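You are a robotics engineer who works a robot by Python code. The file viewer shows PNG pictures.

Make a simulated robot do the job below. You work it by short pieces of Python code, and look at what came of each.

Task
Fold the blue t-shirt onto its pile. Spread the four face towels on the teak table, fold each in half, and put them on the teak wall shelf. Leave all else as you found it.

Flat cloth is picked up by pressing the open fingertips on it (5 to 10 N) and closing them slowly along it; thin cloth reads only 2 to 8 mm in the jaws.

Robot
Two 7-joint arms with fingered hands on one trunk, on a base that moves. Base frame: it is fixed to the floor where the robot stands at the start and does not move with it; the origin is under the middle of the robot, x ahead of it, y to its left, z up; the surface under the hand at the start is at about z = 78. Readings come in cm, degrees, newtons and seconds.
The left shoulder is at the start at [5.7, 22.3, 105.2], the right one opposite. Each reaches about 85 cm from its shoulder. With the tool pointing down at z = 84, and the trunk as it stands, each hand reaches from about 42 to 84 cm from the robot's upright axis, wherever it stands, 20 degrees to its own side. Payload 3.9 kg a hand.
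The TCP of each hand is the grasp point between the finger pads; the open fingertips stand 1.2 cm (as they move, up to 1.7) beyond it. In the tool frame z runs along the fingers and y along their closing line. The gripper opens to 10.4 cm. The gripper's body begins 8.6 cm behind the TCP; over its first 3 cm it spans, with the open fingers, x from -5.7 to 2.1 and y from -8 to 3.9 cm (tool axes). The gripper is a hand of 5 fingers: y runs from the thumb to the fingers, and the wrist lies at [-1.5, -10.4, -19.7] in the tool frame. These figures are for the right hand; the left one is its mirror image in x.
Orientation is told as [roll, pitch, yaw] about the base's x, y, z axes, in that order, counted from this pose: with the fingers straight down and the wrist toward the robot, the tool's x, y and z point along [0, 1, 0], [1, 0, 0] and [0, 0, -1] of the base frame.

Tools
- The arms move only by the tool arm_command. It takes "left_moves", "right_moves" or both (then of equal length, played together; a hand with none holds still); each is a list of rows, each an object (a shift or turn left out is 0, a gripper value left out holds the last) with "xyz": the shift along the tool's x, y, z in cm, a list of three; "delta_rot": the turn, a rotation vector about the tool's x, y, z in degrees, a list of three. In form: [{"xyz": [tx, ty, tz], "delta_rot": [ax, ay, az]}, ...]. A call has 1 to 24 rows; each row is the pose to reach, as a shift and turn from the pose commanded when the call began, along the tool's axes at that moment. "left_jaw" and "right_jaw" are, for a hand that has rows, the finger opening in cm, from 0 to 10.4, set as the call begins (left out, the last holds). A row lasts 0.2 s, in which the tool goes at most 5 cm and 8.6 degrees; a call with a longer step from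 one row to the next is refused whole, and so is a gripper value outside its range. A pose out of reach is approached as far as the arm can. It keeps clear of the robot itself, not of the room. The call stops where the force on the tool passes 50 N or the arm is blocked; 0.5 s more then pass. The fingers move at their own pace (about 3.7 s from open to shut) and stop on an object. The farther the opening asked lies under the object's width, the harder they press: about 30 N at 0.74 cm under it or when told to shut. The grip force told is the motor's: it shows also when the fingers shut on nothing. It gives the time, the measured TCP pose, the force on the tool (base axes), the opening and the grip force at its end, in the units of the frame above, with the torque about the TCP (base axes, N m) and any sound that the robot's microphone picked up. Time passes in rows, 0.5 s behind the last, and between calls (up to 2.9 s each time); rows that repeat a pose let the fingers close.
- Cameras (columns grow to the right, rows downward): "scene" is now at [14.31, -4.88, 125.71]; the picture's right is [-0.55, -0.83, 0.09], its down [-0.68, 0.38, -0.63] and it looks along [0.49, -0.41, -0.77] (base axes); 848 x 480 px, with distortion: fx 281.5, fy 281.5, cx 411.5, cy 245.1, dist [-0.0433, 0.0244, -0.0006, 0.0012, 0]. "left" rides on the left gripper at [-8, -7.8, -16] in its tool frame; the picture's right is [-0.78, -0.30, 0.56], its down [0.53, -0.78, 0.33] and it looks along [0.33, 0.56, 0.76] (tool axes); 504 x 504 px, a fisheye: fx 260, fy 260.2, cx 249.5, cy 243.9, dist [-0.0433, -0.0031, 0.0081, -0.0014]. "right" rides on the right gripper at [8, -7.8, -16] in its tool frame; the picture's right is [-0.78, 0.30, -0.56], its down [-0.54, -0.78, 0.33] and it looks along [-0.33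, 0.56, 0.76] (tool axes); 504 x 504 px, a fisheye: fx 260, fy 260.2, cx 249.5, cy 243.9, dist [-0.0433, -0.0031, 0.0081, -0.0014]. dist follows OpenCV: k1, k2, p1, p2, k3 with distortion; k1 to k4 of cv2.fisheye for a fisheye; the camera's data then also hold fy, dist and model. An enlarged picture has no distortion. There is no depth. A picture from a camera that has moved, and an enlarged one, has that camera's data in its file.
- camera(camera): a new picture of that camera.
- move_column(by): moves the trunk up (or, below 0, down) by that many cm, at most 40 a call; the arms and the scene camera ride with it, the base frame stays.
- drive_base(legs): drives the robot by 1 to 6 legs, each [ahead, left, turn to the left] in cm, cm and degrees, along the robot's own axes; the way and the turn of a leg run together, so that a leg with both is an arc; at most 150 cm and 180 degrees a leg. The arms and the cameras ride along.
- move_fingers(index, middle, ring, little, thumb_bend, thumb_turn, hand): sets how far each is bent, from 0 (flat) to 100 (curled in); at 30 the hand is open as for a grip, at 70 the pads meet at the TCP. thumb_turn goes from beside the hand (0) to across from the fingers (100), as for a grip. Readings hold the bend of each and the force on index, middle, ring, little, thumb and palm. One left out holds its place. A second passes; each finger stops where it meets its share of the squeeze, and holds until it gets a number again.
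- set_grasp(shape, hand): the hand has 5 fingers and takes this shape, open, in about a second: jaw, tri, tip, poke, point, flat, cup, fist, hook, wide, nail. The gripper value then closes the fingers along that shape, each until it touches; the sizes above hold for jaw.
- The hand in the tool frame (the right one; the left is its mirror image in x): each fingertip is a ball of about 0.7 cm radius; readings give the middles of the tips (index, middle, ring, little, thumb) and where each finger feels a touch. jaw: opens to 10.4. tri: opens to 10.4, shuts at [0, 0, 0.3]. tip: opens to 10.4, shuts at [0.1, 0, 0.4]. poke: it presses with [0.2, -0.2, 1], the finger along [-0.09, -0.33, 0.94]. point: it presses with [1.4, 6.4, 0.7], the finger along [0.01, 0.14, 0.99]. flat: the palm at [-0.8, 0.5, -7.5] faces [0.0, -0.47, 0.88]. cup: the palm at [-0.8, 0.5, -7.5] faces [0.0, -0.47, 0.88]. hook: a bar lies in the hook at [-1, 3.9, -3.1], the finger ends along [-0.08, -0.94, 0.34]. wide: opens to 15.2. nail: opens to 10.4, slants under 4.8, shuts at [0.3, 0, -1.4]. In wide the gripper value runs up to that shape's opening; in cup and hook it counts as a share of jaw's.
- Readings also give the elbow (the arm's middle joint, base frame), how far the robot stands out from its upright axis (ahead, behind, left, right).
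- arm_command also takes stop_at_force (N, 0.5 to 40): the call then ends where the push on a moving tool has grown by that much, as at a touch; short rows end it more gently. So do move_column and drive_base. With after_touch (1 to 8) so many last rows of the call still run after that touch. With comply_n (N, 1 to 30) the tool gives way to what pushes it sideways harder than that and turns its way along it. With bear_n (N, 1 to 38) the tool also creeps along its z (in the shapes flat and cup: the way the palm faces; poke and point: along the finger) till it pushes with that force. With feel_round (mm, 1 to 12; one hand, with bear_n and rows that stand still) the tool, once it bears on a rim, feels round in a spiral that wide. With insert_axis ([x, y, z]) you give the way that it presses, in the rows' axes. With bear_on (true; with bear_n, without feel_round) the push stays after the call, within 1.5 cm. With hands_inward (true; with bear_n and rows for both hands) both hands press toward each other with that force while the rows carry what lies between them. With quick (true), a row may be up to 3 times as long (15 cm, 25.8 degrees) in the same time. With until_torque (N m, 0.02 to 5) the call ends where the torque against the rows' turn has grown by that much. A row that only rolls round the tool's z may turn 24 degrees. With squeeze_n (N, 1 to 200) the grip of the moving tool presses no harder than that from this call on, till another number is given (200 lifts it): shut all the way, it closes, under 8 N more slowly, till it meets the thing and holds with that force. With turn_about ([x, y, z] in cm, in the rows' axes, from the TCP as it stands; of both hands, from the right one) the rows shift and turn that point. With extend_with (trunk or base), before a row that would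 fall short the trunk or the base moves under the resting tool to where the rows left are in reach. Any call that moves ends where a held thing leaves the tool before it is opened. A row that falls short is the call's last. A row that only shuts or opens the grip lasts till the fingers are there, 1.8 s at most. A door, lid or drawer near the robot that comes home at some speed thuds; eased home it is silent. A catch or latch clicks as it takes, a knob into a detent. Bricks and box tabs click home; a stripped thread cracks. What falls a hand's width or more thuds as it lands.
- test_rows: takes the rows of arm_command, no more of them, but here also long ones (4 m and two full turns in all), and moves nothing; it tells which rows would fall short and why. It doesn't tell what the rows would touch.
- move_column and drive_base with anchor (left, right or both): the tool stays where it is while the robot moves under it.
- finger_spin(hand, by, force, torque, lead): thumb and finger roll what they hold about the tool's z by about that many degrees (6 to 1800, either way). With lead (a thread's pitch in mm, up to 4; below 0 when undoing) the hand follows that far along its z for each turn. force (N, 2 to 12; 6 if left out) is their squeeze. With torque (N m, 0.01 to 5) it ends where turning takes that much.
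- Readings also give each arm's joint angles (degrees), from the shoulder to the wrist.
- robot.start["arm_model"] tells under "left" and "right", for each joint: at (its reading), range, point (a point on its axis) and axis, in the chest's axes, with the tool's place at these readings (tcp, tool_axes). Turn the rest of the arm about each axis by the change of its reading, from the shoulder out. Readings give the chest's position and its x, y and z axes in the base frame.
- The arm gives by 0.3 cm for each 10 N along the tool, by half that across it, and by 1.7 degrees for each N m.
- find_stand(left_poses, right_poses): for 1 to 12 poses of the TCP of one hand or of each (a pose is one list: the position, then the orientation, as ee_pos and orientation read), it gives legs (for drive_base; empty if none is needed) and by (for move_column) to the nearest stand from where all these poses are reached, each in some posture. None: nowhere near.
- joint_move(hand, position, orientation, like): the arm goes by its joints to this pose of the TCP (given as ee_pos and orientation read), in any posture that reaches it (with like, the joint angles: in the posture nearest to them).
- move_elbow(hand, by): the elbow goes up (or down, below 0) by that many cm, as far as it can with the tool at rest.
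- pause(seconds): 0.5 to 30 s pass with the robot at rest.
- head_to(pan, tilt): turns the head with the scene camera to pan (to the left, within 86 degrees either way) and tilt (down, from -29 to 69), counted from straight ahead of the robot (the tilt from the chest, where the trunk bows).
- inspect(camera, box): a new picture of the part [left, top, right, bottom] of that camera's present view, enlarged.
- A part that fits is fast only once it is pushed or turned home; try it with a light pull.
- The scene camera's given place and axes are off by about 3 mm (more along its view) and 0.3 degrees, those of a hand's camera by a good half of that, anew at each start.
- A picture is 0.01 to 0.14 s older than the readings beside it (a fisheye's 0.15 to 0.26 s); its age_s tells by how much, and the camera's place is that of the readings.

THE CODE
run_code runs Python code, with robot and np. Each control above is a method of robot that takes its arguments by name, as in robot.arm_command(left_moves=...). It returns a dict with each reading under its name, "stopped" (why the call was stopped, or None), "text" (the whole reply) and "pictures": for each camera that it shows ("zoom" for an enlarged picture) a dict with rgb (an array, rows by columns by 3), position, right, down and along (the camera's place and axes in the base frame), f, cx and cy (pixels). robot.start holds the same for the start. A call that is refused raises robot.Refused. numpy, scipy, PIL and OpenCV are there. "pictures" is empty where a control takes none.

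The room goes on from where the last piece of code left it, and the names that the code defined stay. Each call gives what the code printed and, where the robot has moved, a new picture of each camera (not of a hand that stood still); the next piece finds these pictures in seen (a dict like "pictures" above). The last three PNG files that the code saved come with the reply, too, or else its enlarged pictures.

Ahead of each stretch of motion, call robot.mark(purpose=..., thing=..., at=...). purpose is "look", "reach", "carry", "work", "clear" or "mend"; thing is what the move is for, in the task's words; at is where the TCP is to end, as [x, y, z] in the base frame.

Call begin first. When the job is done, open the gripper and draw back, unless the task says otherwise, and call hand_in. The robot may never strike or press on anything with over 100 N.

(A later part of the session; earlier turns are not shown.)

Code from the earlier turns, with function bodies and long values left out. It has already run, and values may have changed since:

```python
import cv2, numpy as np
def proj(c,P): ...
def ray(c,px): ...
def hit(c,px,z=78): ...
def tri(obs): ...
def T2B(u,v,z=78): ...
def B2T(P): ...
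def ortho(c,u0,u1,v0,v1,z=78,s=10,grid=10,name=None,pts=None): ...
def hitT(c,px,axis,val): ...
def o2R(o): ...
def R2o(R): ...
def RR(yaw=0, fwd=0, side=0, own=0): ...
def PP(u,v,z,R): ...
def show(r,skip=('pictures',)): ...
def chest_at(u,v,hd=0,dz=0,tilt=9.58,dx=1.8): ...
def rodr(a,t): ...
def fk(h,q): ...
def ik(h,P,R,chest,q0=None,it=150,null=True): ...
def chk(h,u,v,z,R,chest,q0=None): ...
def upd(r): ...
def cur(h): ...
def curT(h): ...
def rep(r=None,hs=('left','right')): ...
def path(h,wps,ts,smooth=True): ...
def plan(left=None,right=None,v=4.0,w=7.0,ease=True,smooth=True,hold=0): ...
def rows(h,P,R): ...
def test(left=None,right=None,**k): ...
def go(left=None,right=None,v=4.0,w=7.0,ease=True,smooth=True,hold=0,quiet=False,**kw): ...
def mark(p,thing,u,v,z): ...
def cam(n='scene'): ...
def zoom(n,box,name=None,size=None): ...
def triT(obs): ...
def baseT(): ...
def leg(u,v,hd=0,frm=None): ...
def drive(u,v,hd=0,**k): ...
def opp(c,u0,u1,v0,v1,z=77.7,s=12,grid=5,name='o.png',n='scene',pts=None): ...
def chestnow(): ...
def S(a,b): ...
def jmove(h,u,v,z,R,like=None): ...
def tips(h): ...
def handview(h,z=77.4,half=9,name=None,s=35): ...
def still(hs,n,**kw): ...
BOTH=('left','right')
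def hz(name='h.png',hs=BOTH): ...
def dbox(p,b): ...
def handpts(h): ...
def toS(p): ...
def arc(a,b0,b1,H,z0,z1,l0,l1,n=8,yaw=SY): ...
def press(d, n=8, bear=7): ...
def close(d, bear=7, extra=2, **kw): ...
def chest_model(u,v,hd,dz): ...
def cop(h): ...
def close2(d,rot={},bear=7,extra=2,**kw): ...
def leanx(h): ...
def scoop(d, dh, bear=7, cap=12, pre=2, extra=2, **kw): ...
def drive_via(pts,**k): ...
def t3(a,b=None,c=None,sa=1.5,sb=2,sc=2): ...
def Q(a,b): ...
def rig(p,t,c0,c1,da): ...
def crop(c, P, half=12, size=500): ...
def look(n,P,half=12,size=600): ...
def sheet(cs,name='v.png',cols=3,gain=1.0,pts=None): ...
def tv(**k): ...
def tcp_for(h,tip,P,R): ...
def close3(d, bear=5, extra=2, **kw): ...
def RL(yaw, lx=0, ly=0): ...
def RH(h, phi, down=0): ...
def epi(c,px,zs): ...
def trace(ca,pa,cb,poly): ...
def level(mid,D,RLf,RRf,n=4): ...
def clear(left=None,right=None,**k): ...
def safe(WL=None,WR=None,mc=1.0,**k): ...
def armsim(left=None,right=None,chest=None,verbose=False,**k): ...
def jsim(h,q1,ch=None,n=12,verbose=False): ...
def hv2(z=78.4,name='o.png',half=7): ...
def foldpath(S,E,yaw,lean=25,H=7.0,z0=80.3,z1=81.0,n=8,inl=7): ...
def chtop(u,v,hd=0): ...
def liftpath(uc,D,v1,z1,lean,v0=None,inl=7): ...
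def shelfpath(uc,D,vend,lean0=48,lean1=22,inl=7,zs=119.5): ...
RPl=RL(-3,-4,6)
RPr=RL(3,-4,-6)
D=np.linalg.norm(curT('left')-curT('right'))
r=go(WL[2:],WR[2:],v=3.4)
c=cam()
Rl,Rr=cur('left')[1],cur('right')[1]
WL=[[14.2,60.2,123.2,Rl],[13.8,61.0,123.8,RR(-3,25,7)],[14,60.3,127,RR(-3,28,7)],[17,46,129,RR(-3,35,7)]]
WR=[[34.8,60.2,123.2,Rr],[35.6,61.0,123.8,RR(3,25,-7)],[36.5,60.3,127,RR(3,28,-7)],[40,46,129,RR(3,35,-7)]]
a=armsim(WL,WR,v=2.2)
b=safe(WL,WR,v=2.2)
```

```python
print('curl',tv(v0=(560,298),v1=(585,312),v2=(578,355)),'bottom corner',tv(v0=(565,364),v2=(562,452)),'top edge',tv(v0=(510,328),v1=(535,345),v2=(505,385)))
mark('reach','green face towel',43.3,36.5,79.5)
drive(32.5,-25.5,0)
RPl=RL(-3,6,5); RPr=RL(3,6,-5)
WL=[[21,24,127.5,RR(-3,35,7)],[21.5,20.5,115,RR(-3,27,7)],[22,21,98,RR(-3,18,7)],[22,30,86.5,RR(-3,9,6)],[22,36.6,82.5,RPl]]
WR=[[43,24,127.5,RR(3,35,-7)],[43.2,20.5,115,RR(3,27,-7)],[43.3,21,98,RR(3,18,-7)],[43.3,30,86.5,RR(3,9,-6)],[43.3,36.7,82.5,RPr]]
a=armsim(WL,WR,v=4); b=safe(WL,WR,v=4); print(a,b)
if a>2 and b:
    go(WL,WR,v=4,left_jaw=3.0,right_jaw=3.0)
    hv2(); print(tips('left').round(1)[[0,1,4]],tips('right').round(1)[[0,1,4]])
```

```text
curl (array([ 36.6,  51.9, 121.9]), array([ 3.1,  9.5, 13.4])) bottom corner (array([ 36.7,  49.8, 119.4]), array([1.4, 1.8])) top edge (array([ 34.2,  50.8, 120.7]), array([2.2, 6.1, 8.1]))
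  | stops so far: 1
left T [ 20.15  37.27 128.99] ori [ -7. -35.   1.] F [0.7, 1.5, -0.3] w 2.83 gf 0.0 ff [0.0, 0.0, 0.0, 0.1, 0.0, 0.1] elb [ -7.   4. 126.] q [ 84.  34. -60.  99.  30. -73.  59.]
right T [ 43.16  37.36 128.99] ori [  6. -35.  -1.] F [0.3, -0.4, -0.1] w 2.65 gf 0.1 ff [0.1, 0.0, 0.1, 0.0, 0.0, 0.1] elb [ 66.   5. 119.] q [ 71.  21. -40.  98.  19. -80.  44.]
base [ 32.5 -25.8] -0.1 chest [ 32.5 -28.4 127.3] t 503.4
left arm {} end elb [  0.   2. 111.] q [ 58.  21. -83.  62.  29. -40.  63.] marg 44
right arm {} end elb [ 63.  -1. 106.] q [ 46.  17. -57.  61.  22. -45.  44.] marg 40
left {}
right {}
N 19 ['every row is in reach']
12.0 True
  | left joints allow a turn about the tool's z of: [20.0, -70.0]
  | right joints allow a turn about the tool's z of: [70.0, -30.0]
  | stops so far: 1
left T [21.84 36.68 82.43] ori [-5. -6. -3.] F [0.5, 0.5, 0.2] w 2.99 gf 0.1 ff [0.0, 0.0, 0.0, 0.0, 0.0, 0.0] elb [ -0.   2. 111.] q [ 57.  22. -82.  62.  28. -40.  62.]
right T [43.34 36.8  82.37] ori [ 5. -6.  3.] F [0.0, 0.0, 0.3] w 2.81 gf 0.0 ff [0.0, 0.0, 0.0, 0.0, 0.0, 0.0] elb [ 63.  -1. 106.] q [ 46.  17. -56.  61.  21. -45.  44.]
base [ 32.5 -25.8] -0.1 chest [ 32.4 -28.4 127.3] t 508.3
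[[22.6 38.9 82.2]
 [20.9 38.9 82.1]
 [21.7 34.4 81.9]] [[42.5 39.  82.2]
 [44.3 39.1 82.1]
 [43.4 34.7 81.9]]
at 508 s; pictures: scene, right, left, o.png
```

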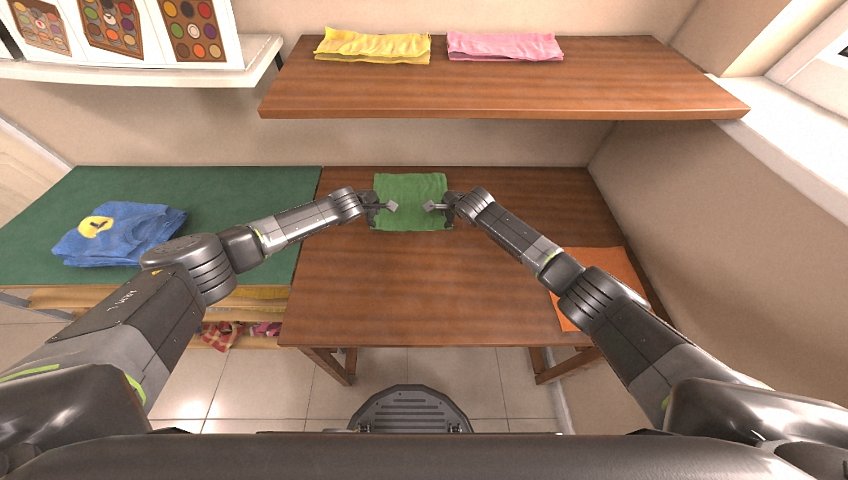

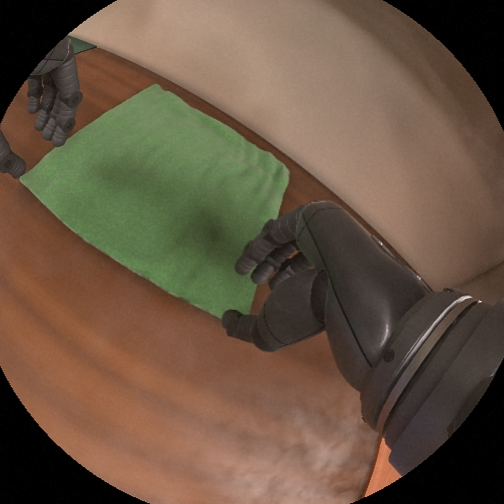

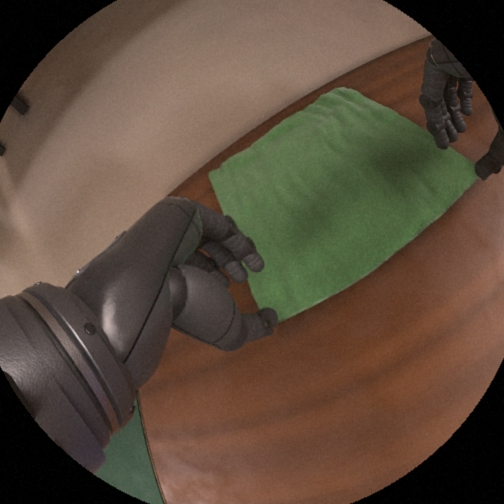

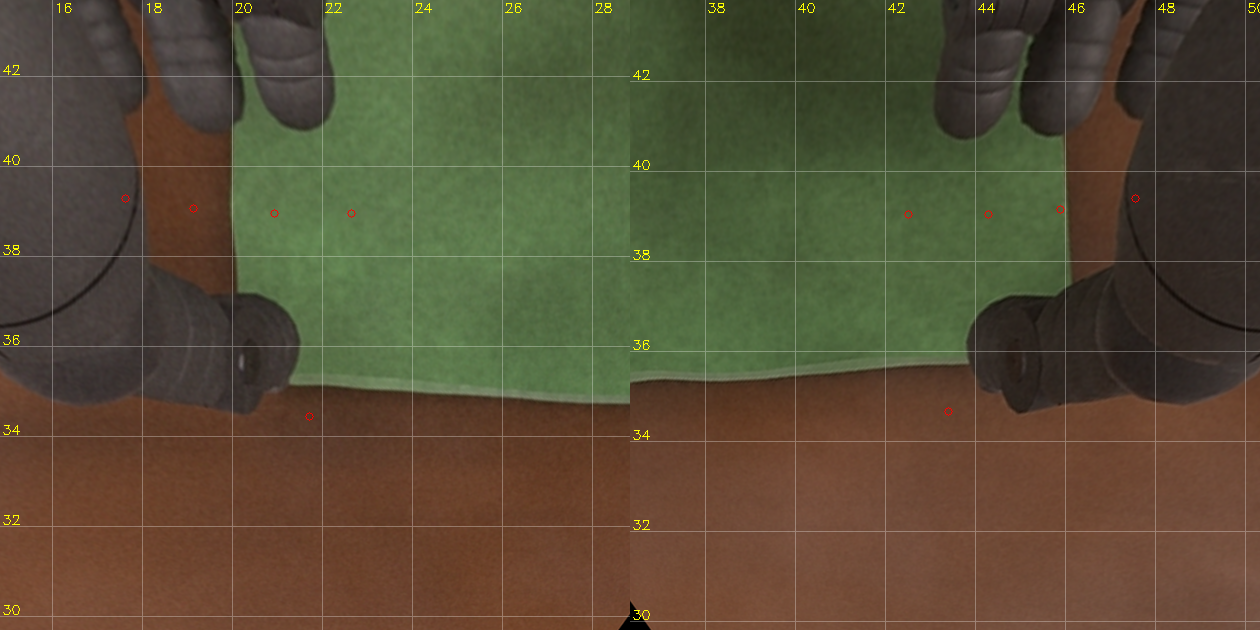

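```python
go([[22.35,36.4,80.2,RPl]],[[43.6,36.85,80.2,RPr]],v=2,quiet=True)
press({'left':[0,0],'right':[0,0]},7,7)
print(tips('left').round(2)[[0,1,4]],tips('right').round(2)[[0,1,4]])
close({'left':1,'right':1})
hz('h2.png')
pl,pr=curT('left'),curT('right')
WL=[[pl[0],pl[1]-1,80.8,RPl],[pl[0],pl[1]-5,81.2,RR(-3,6,6)]]; WR=[[pr[0],pr[1]-1,80.8,RPr],[pr[0],pr[1]-5,81.2,RR(3,6,-6)]]
mark('carry','green face towel',43.6,11,81.2)
go(WL,WR,v=1.8)
hz('h.png')
```

```text
| left joints allow a turn about the tool's z of: [20.0, -60.0]
  | right joints allow a turn about the tool's z of: [60.0, -20.0]
  | stops so far: 1
left T [22.51 36.52 79.3 ] ori [-5. -6. -3.] F [-0.7, 2.5, 7.1] w 3.17 gf 0.2 ff [0.0, 0.0, 0.0, 0.0, 6.7, 0.0] elb [  2.   2. 109.] q [ 55.  18. -81.  55.  27. -36.  62.]
right T [43.5  36.91 79.59] ori [ 5. -6.  3.] F [-0.8, -0.7, 7.0] w 2.99 gf 0.0 ff [0.0, 0.0, 0.0, 0.0, 5.1, 0.0] elb [ 61.  -1. 105.] q [ 45.  14. -56.  54.  20. -40.  43.]
base [ 32.5 -25.8] -0.1 chest [ 32.4 -28.6 127.3] t 511.7
[[23.31 38.78 79.1 ]
 [21.61 38.78 78.96]
 [22.27 34.27 78.74]] [[42.68 39.16 79.46]
 [44.46 39.16 79.33]
 [43.71 34.71 79.04]]
  | left joints allow a turn about the tool's z of: [10.0, -50.0]
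  | right joints allow a turn about the tool's z of: [50.0, -20.0]
  | stops so far: 1
left T [22.71 38.22 79.32] ori [-5. -6. -3.] F [-0.1, -0.6, 5.1] w 0.0 gf 30.2 ff [0.0, 0.0, 0.1, 0.0, 0.0, 0.0] elb [  4.   2. 110.] q [ 56.  15. -81.  48.  30. -33.  58.]
right T [43.33 38.52 79.59] ori [ 5. -6.  3.] F [0.2, -0.2, 6.0] w 0.0 gf 29.9 ff [0.0, 0.1, 0.0, 0.0, 0.2, 0.1] elb [ 60.  -0. 106.] q [ 47.  12. -56.  48.  22. -37.  40.]
base [ 32.5 -25.8] -0.1 chest [ 32.4 -28.5 127.3] t 513.9
  | left joints allow a turn about the tool's z of: [30.0, -80.0]
  | right joints allow a turn about the tool's z of: [90.0, -30.0]
  | stops so far: 1
left T [22.58 33.1  80.83] ori [-5. -6. -2.] F [-0.2, 0.0, -0.1] w 0.0 gf 30.3 ff [0.0, 0.2, 0.1, 0.1, 0.0, 0.0] elb [ -1.  -0. 109.] q [ 52.  24. -79.  70.  21. -44.  68.]
right T [43.41 33.46 80.83] ori [ 6. -6.  2.] F [0.3, 0.5, 0.0] w 0.0 gf 30.0 ff [0.1, 0.1, 0.0, 0.0, 0.0, 0.0] elb [ 64.  -4. 104.] q [ 40.  20. -54.  69.  16. -47.  48.]
base [ 32.5 -25.8] -0.1 chest [ 32.4 -28.4 127.3] t 515.6
at 516 s; pictures: scene, right, left, h2.png, h.png
```

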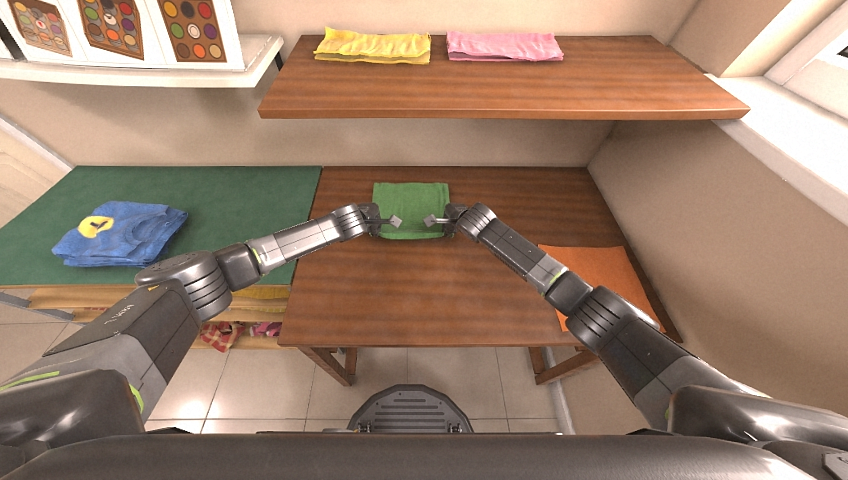

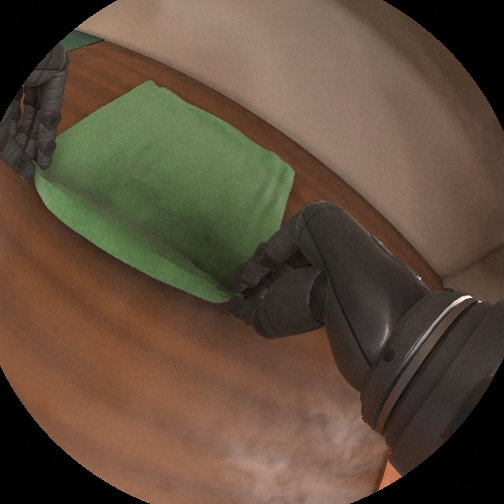

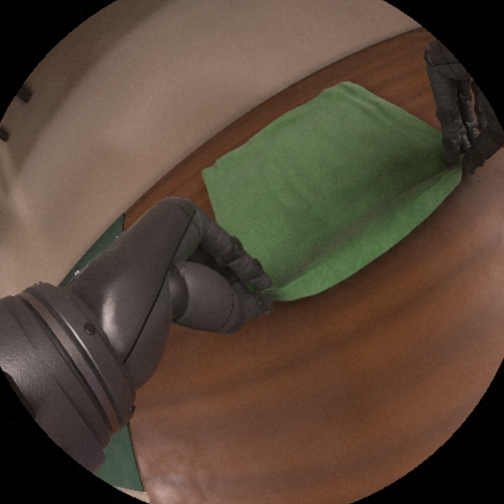

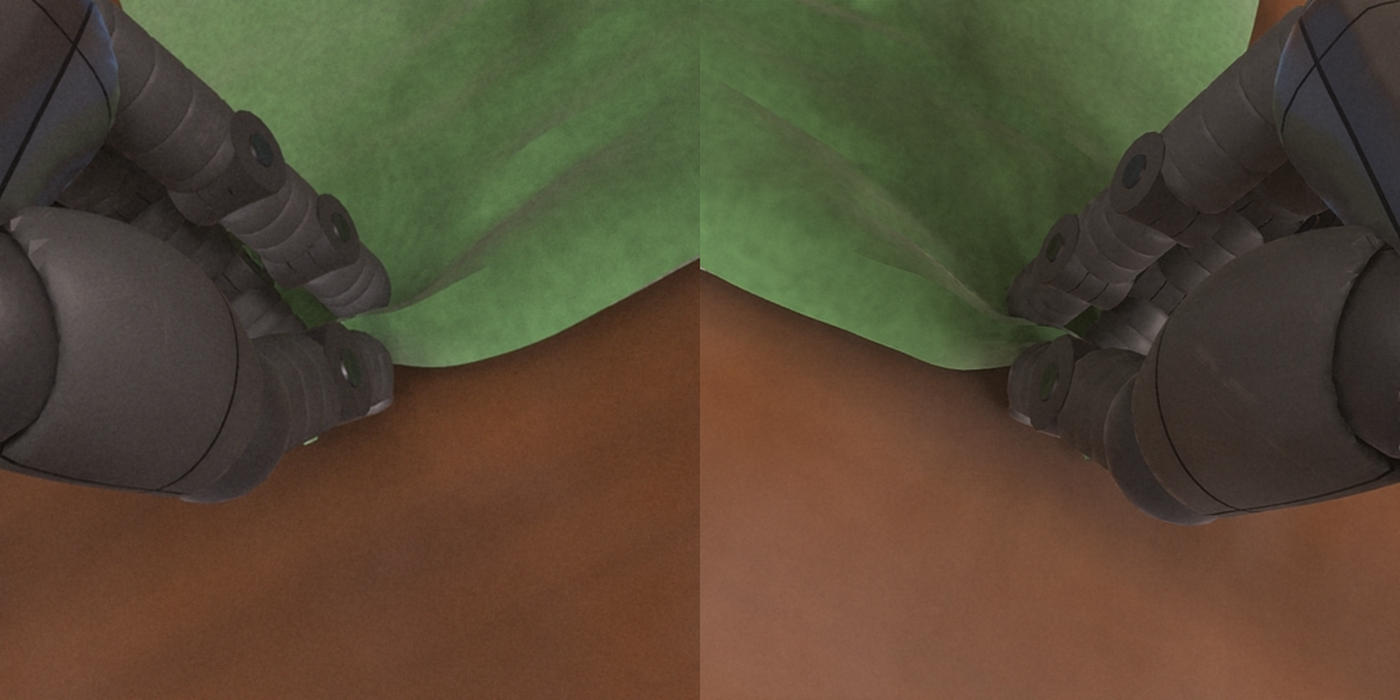

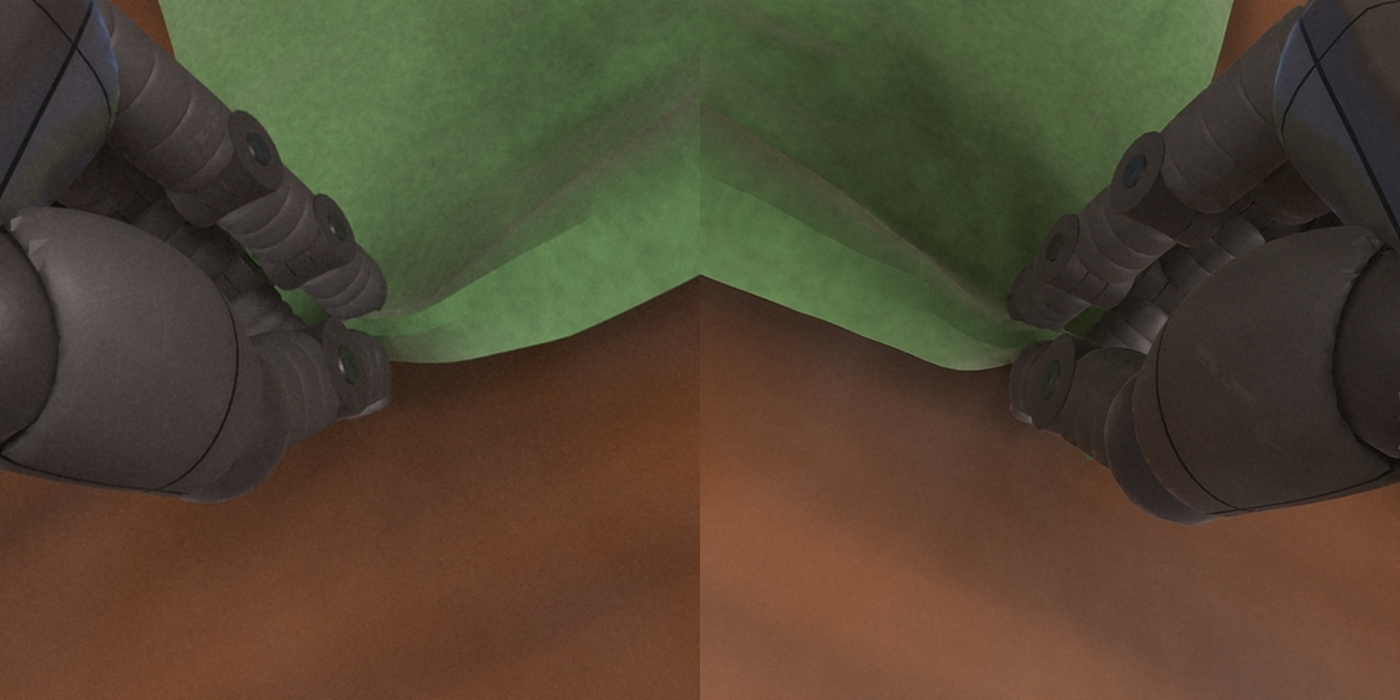

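```python
WL=[[22.5,27,82,RR(-3,8,6)],[22.5,11,82,RR(-3,8,6)]]; WR=[[43.45,27.3,82,RR(3,8,-6)],[43.45,11.2,82,RR(3,8,-6)]]
a=armsim(WL,WR,v=2.6); b=safe(WL,WR,v=2.6)
if a>2 and b: go(WL,WR,v=2.6)
hz('h.png'); c=cam(); opp(c,10,55,0,40,z=78.4,s=20)
```

```text
left arm {} end elb [-10. -10. 105.] q [ 32.  41. -82. 117.  -7. -69.  87.] marg 27
right arm {} end elb [ 73. -18. 101.] q [ 11.  36. -55. 117.  -8. -64.  67.] marg 27
left {}
right {}
N 10 ['every row is in reach']
  | left joints allow a turn about the tool's z of: [340.0, -90.0]
  | right joints allow a turn about the tool's z of: [90.0, -70.0]
  | stops so far: 1
left T [22.59 11.04 81.85] ori [-6. -8. -2.] F [-0.2, 0.0, -0.1] w 0.0 gf 30.3 ff [0.0, 0.1, 0.0, 0.1, 0.1, 0.0] elb [-10. -10. 106.] q [ 33.  41. -82. 116.  -7. -68.  88.]
right T [43.34 11.17 81.91] ori [ 6. -8.  2.] F [0.2, 0.1, 0.2] w 0.0 gf 30.1 ff [0.0, 0.0, 0.1, 0.1, 0.0, 0.0] elb [ 73. -18. 101.] q [ 12.  36. -56. 116.  -8. -64.  67.]
base [ 32.5 -25.8] -0.1 chest [ 32.4 -28.6 127.3] t 518.7
at 519 s; pictures: scene, right, left, h.png, o.png
```

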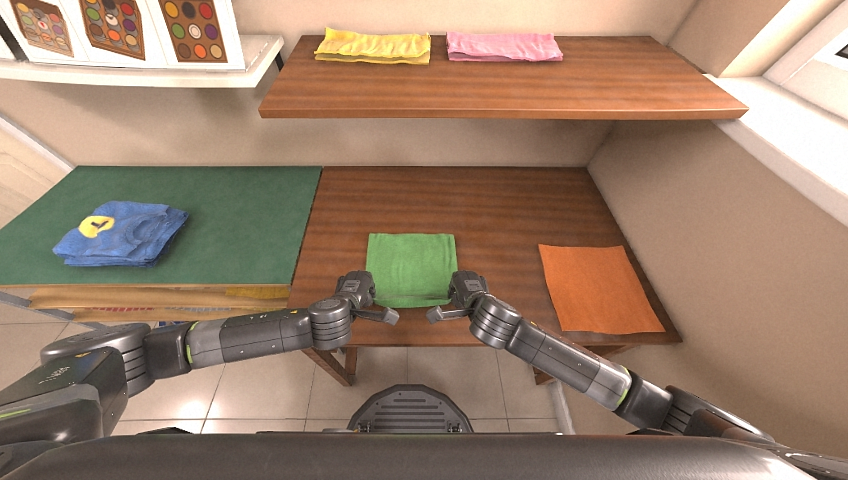

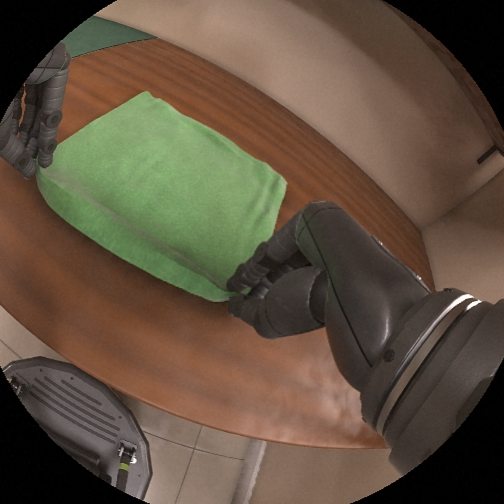

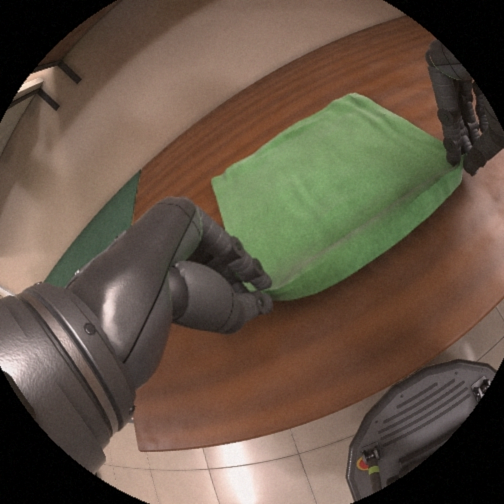

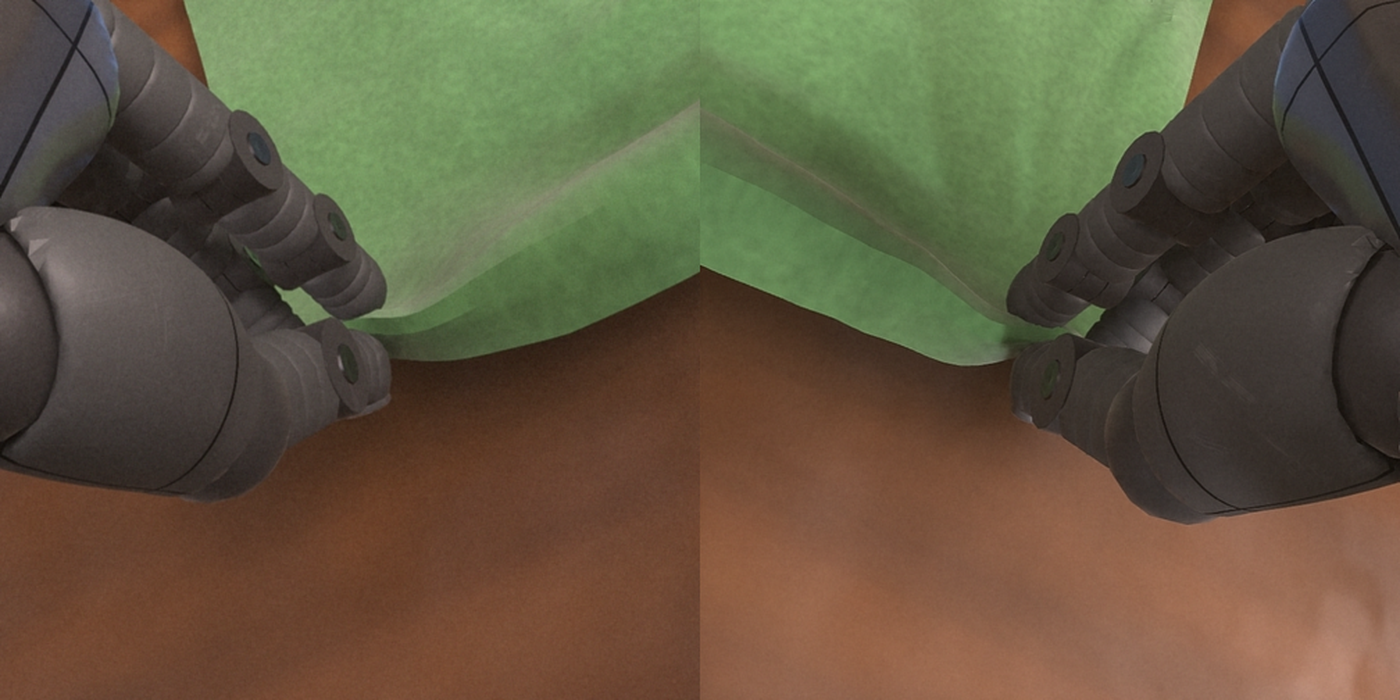

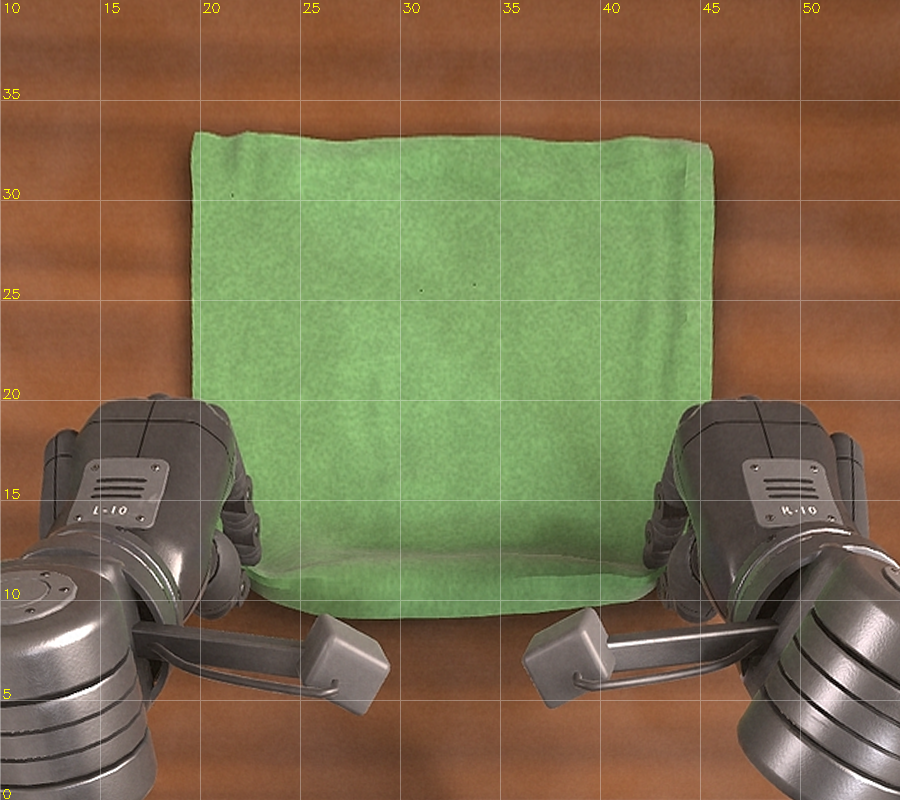

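```python
prof=[(12.6,84.6,5),(16,86.3,0),(20,86.6,-7),(24,85.2,-14),(27.2,83,-20),(28.8,81.2,-23)]
WL=[[22.4,v+0.15,z,RR(-3,l,7)] for v,z,l in prof]; WR=[[43.4,v,z,RR(3,l,-7)] for v,z,l in prof]
a=armsim(WL,WR,v=2); b=safe(WL,WR,v=2)
if a>2 and b:
    mark('work','green face towel',43.4,29.5,81.2)
    go(WL,WR,v=2)
hz('h.png'); c=cam(); opp(c,10,55,10,40,z=78.7,s=20); opp(cam('left'),17,49,15,37,z=78.8,s=25,name='o2.png',n='left')
```

```text
left arm {} end elb [  2.   3. 111.] q [ 58.  18. -75.  55.  61. -60.  35.] marg 41
right arm {} end elb [ 61.   0. 107.] q [ 48.  14. -51.  55.  45. -69.  27.] marg 37
left {}
right {}
N 13 ['every row is in reach']
  | left joints allow a turn about the tool's z of: [50.0, -60.0]
  | right joints allow a turn about the tool's z of: [60.0, -50.0]
  | stops so far: 1
left T [22.47 28.94 81.22] ori [-9. 22. -6.] F [-0.5, -1.2, 0.0] w 0.0 gf 30.4 ff [0.1, 0.0, 0.0, 0.1, 0.0, 0.1] elb [  1.   2. 111.] q [ 58.  19. -74.  57.  60. -60.  36.]
right T [43.43 28.83 81.22] ori [ 9. 22.  6.] F [0.2, 0.1, 0.2] w 0.0 gf 29.9 ff [0.0, 0.0, 0.1, 0.0, 0.0, 0.1] elb [ 62.  -0. 107.] q [ 48.  15. -50.  58.  43. -69.  27.]
base [ 32.5 -25.8] -0.1 chest [ 32.4 -28.3 127.3] t 522.4
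at 522 s; pictures: scene, right, left, h.png, o.png, o2.png
```

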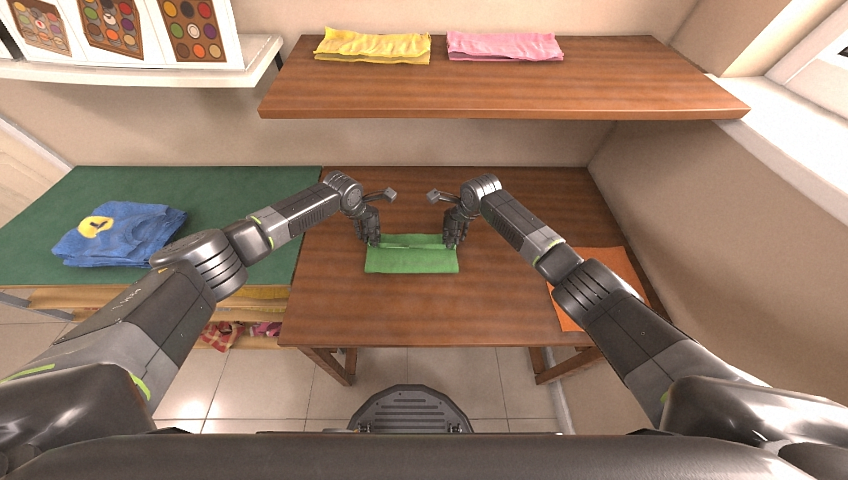

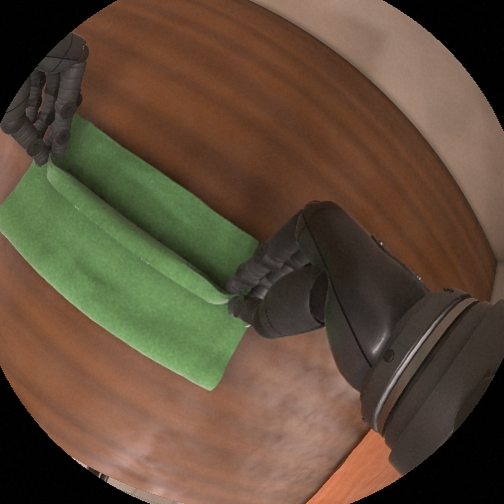

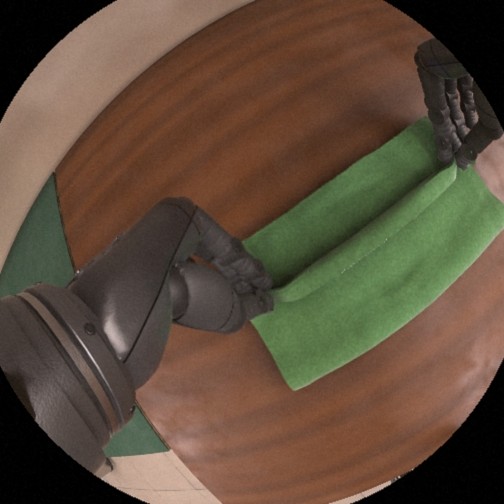

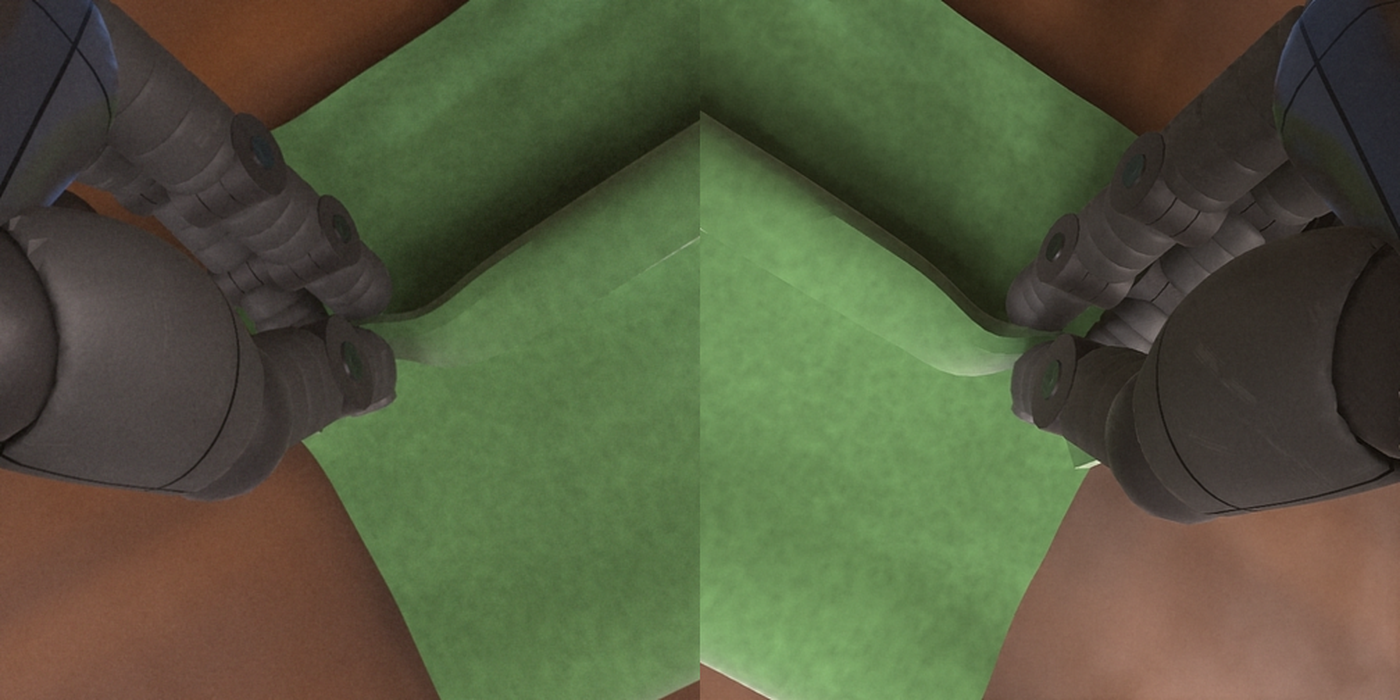

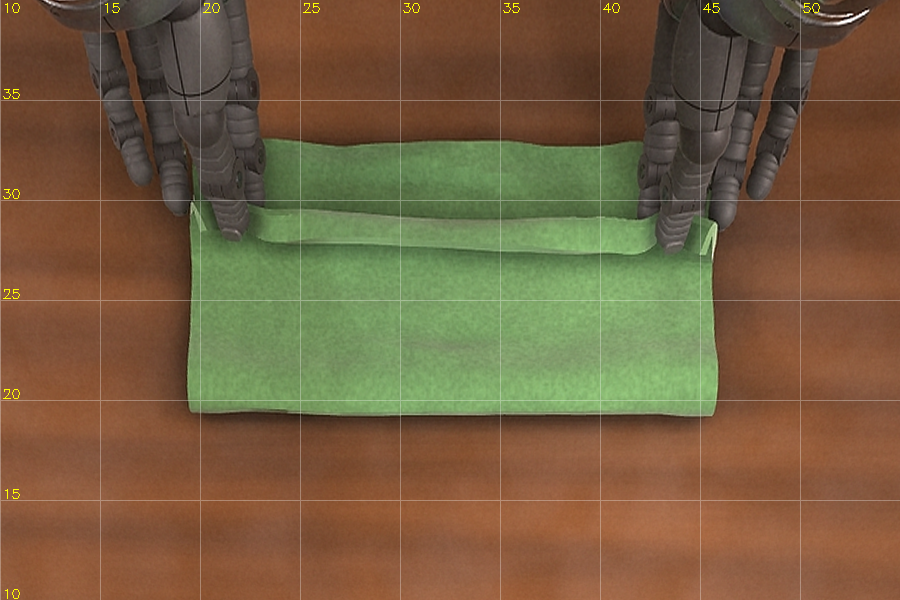

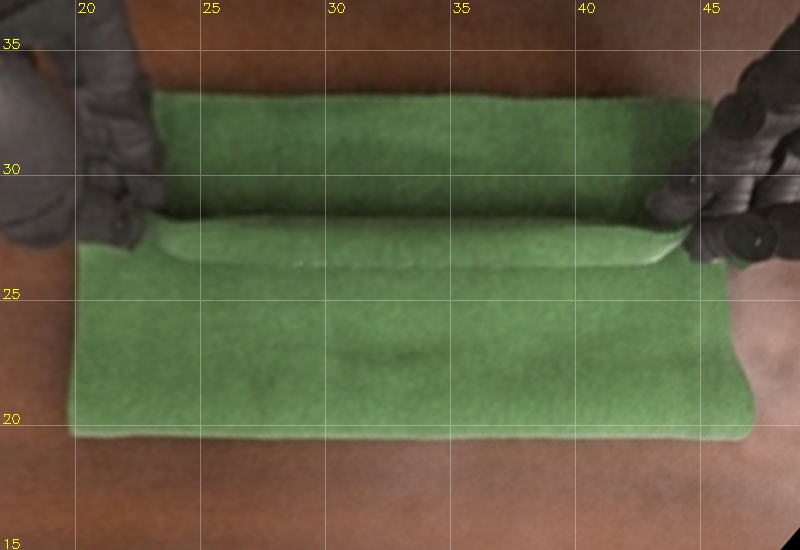

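```python
Rl,Rr=cur('left')[1],cur('right')[1]
go([[22.45,30.1,81.1,Rl]],[[43.4,29.95,81.1,Rr]],v=1.2,quiet=True)
mark('clear','green face towel',43.4,35,82)
still(BOTH,3,left_jaw=2.7,right_jaw=2.7)
hz('h.png'); c=cam(); opp(c,10,55,10,40,z=78.7,s=20); print(tips('left').round(1)[[0,1,4]],tips('right').round(1)[[0,1,4]])
```

```text
| left joints allow a turn about the tool's z of: [40.0, -50.0]
  | right joints allow a turn about the tool's z of: [60.0, -40.0]
  | stops so far: 1
left T [22.37 30.07 81.06] ori [-9. 22. -6.] F [-0.1, -0.8, 0.0] w 3.06 gf 0.0 ff [0.0, 0.0, 0.0, 0.0, 0.0, 0.1] elb [  3.   3. 111.] q [ 58.  17. -73.  52.  61. -59.  33.]
right T [43.42 29.89 81.1 ] ori [ 9. 22.  6.] F [0.0, 0.0, 0.4] w 2.67 gf 0.1 ff [0.1, 0.0, 0.1, 0.0, 0.0, 0.0] elb [ 61.   1. 107.] q [ 49.  13. -50.  53.  44. -68.  25.]
base [ 32.5 -25.8] -0.1 chest [ 32.4 -28.3 127.3] t 524.6
[[23.3 31.8 80.1]
 [21.5 31.9 79.8]
 [22.1 27.9 81.8]] [[42.6 31.7 80.1]
 [44.3 31.7 79.8]
 [43.6 27.8 81.7]]
at 525 s; pictures: scene, right, left, h.png, o.png
```

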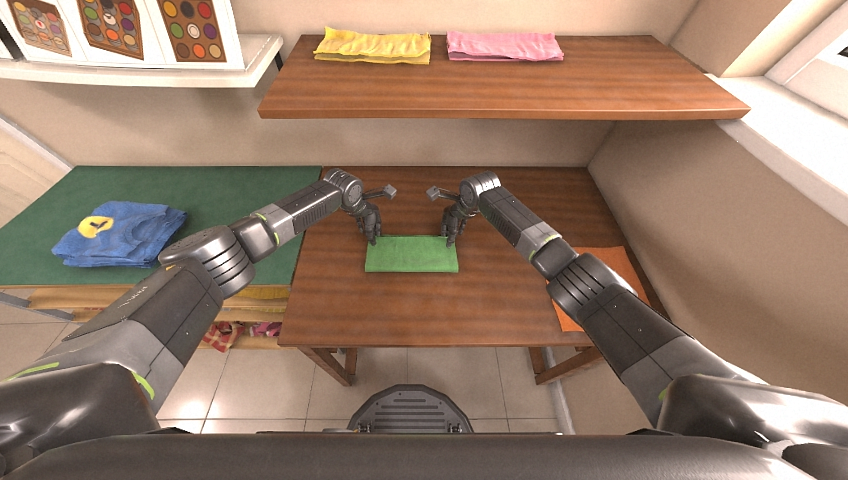

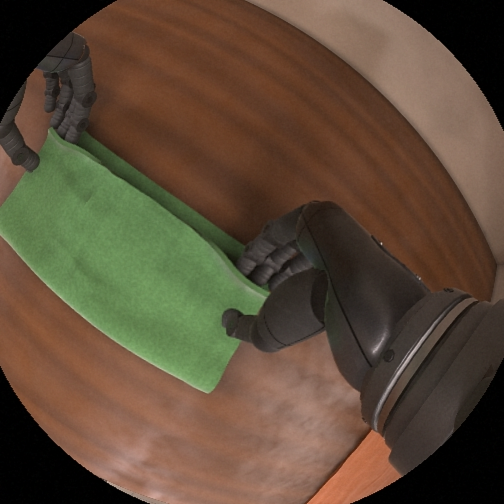

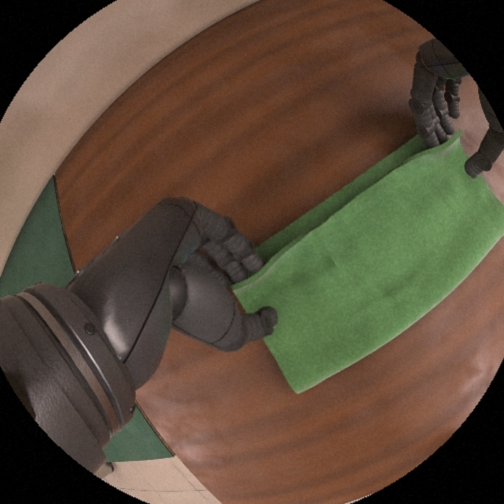

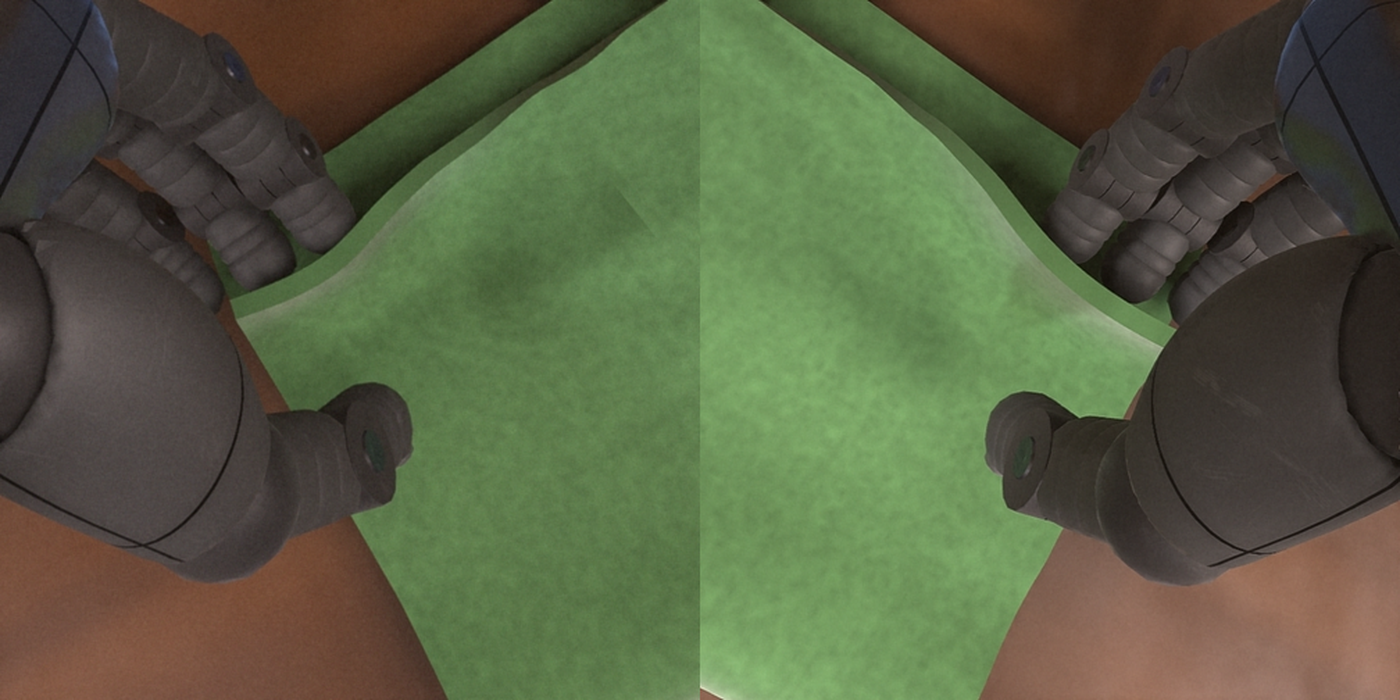

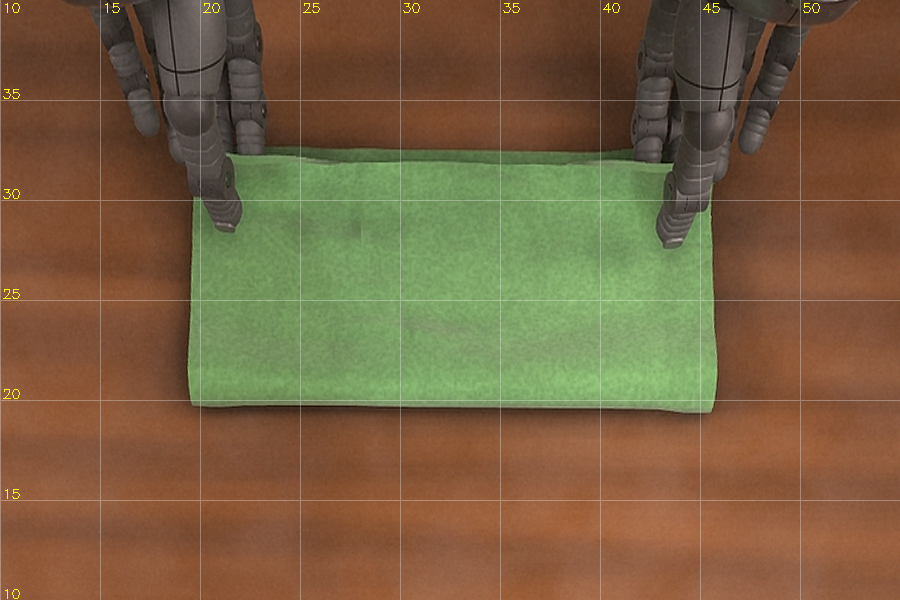

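```python
RPl=RL(-3,7,5); RPr=RL(3,7,-5)
WL=[[22.3,33,81.2,RR(-3,-20,7)],[22.3,33.3,83.5,RR(-3,-13,7)],[22.3,28,84.6,RR(-3,-2,6)],[22.3,21.4,82.7,RPl]]
WR=[[43.4,32.9,81.2,RR(3,-20,-7)],[43.4,33.2,83.5,RR(3,-13,-7)],[43.3,28,84.6,RR(3,-2,-6)],[43.3,21.2,82.7,RPr]]
a=armsim(WL,WR,v=2.4); b=safe(WL,WR,v=2.4); print(a,b)
if a>1.5 and b:
    mark('reach','green face towel',43.3,21.2,79.5)
    go(WL,WR,v=2.4,left_jaw=3.3,right_jaw=3.3)
    hv2(z=78.9); c=cam(); opp(c,10,55,10,40,z=78.7,s=20,name='o2.png'); print(tips('left').round(1)[[0,1,4]],tips('right').round(1)[[0,1,4]])
```

```text
left arm {} end elb [ -8.  -5. 108.] q [ 44.  36. -80. 101.   8. -59.  79.] marg 43
right arm {} end elb [ 70. -11. 102.] q [ 25.  31. -54. 101.   5. -60.  58.] marg 43
left {}
right {}
N 9 ['every row is in reach']
7.8 True
  | left joints allow a turn about the tool's z of: [70.0, -130.0]
  | right joints allow a turn about the tool's z of: [110.0, -50.0]
  | stops so far: 1
left T [22.32 21.33 82.8 ] ori [-5. -7. -3.] F [0.3, 0.6, -0.2] w 3.5 gf 0.1 ff [0.1, 0.1, 0.1, 0.0, 0.1, 0.0] elb [ -8.  -5. 108.] q [ 44.  36. -80. 101.   8. -60.  79.]
right T [43.28 21.17 82.77] ori [ 5. -7.  3.] F [0.1, -0.1, 0.0] w 3.08 gf 0.1 ff [0.1, 0.0, 0.0, 0.0, 0.0, 0.0] elb [ 70. -11. 102.] q [ 25.  30. -54. 101.   5. -61.  58.]
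base [ 32.5 -25.8] -0.1 chest [ 32.4 -28.5 127.3] t 527.0
[[23.1 23.7 82.8]
 [21.4 23.8 82.6]
 [22.2 18.9 82.3]] [[42.6 23.6 82.7]
 [44.3 23.5 82.6]
 [43.4 18.7 82.3]]
at 527 s; pictures: scene, right, left, o.png, o2.png
```

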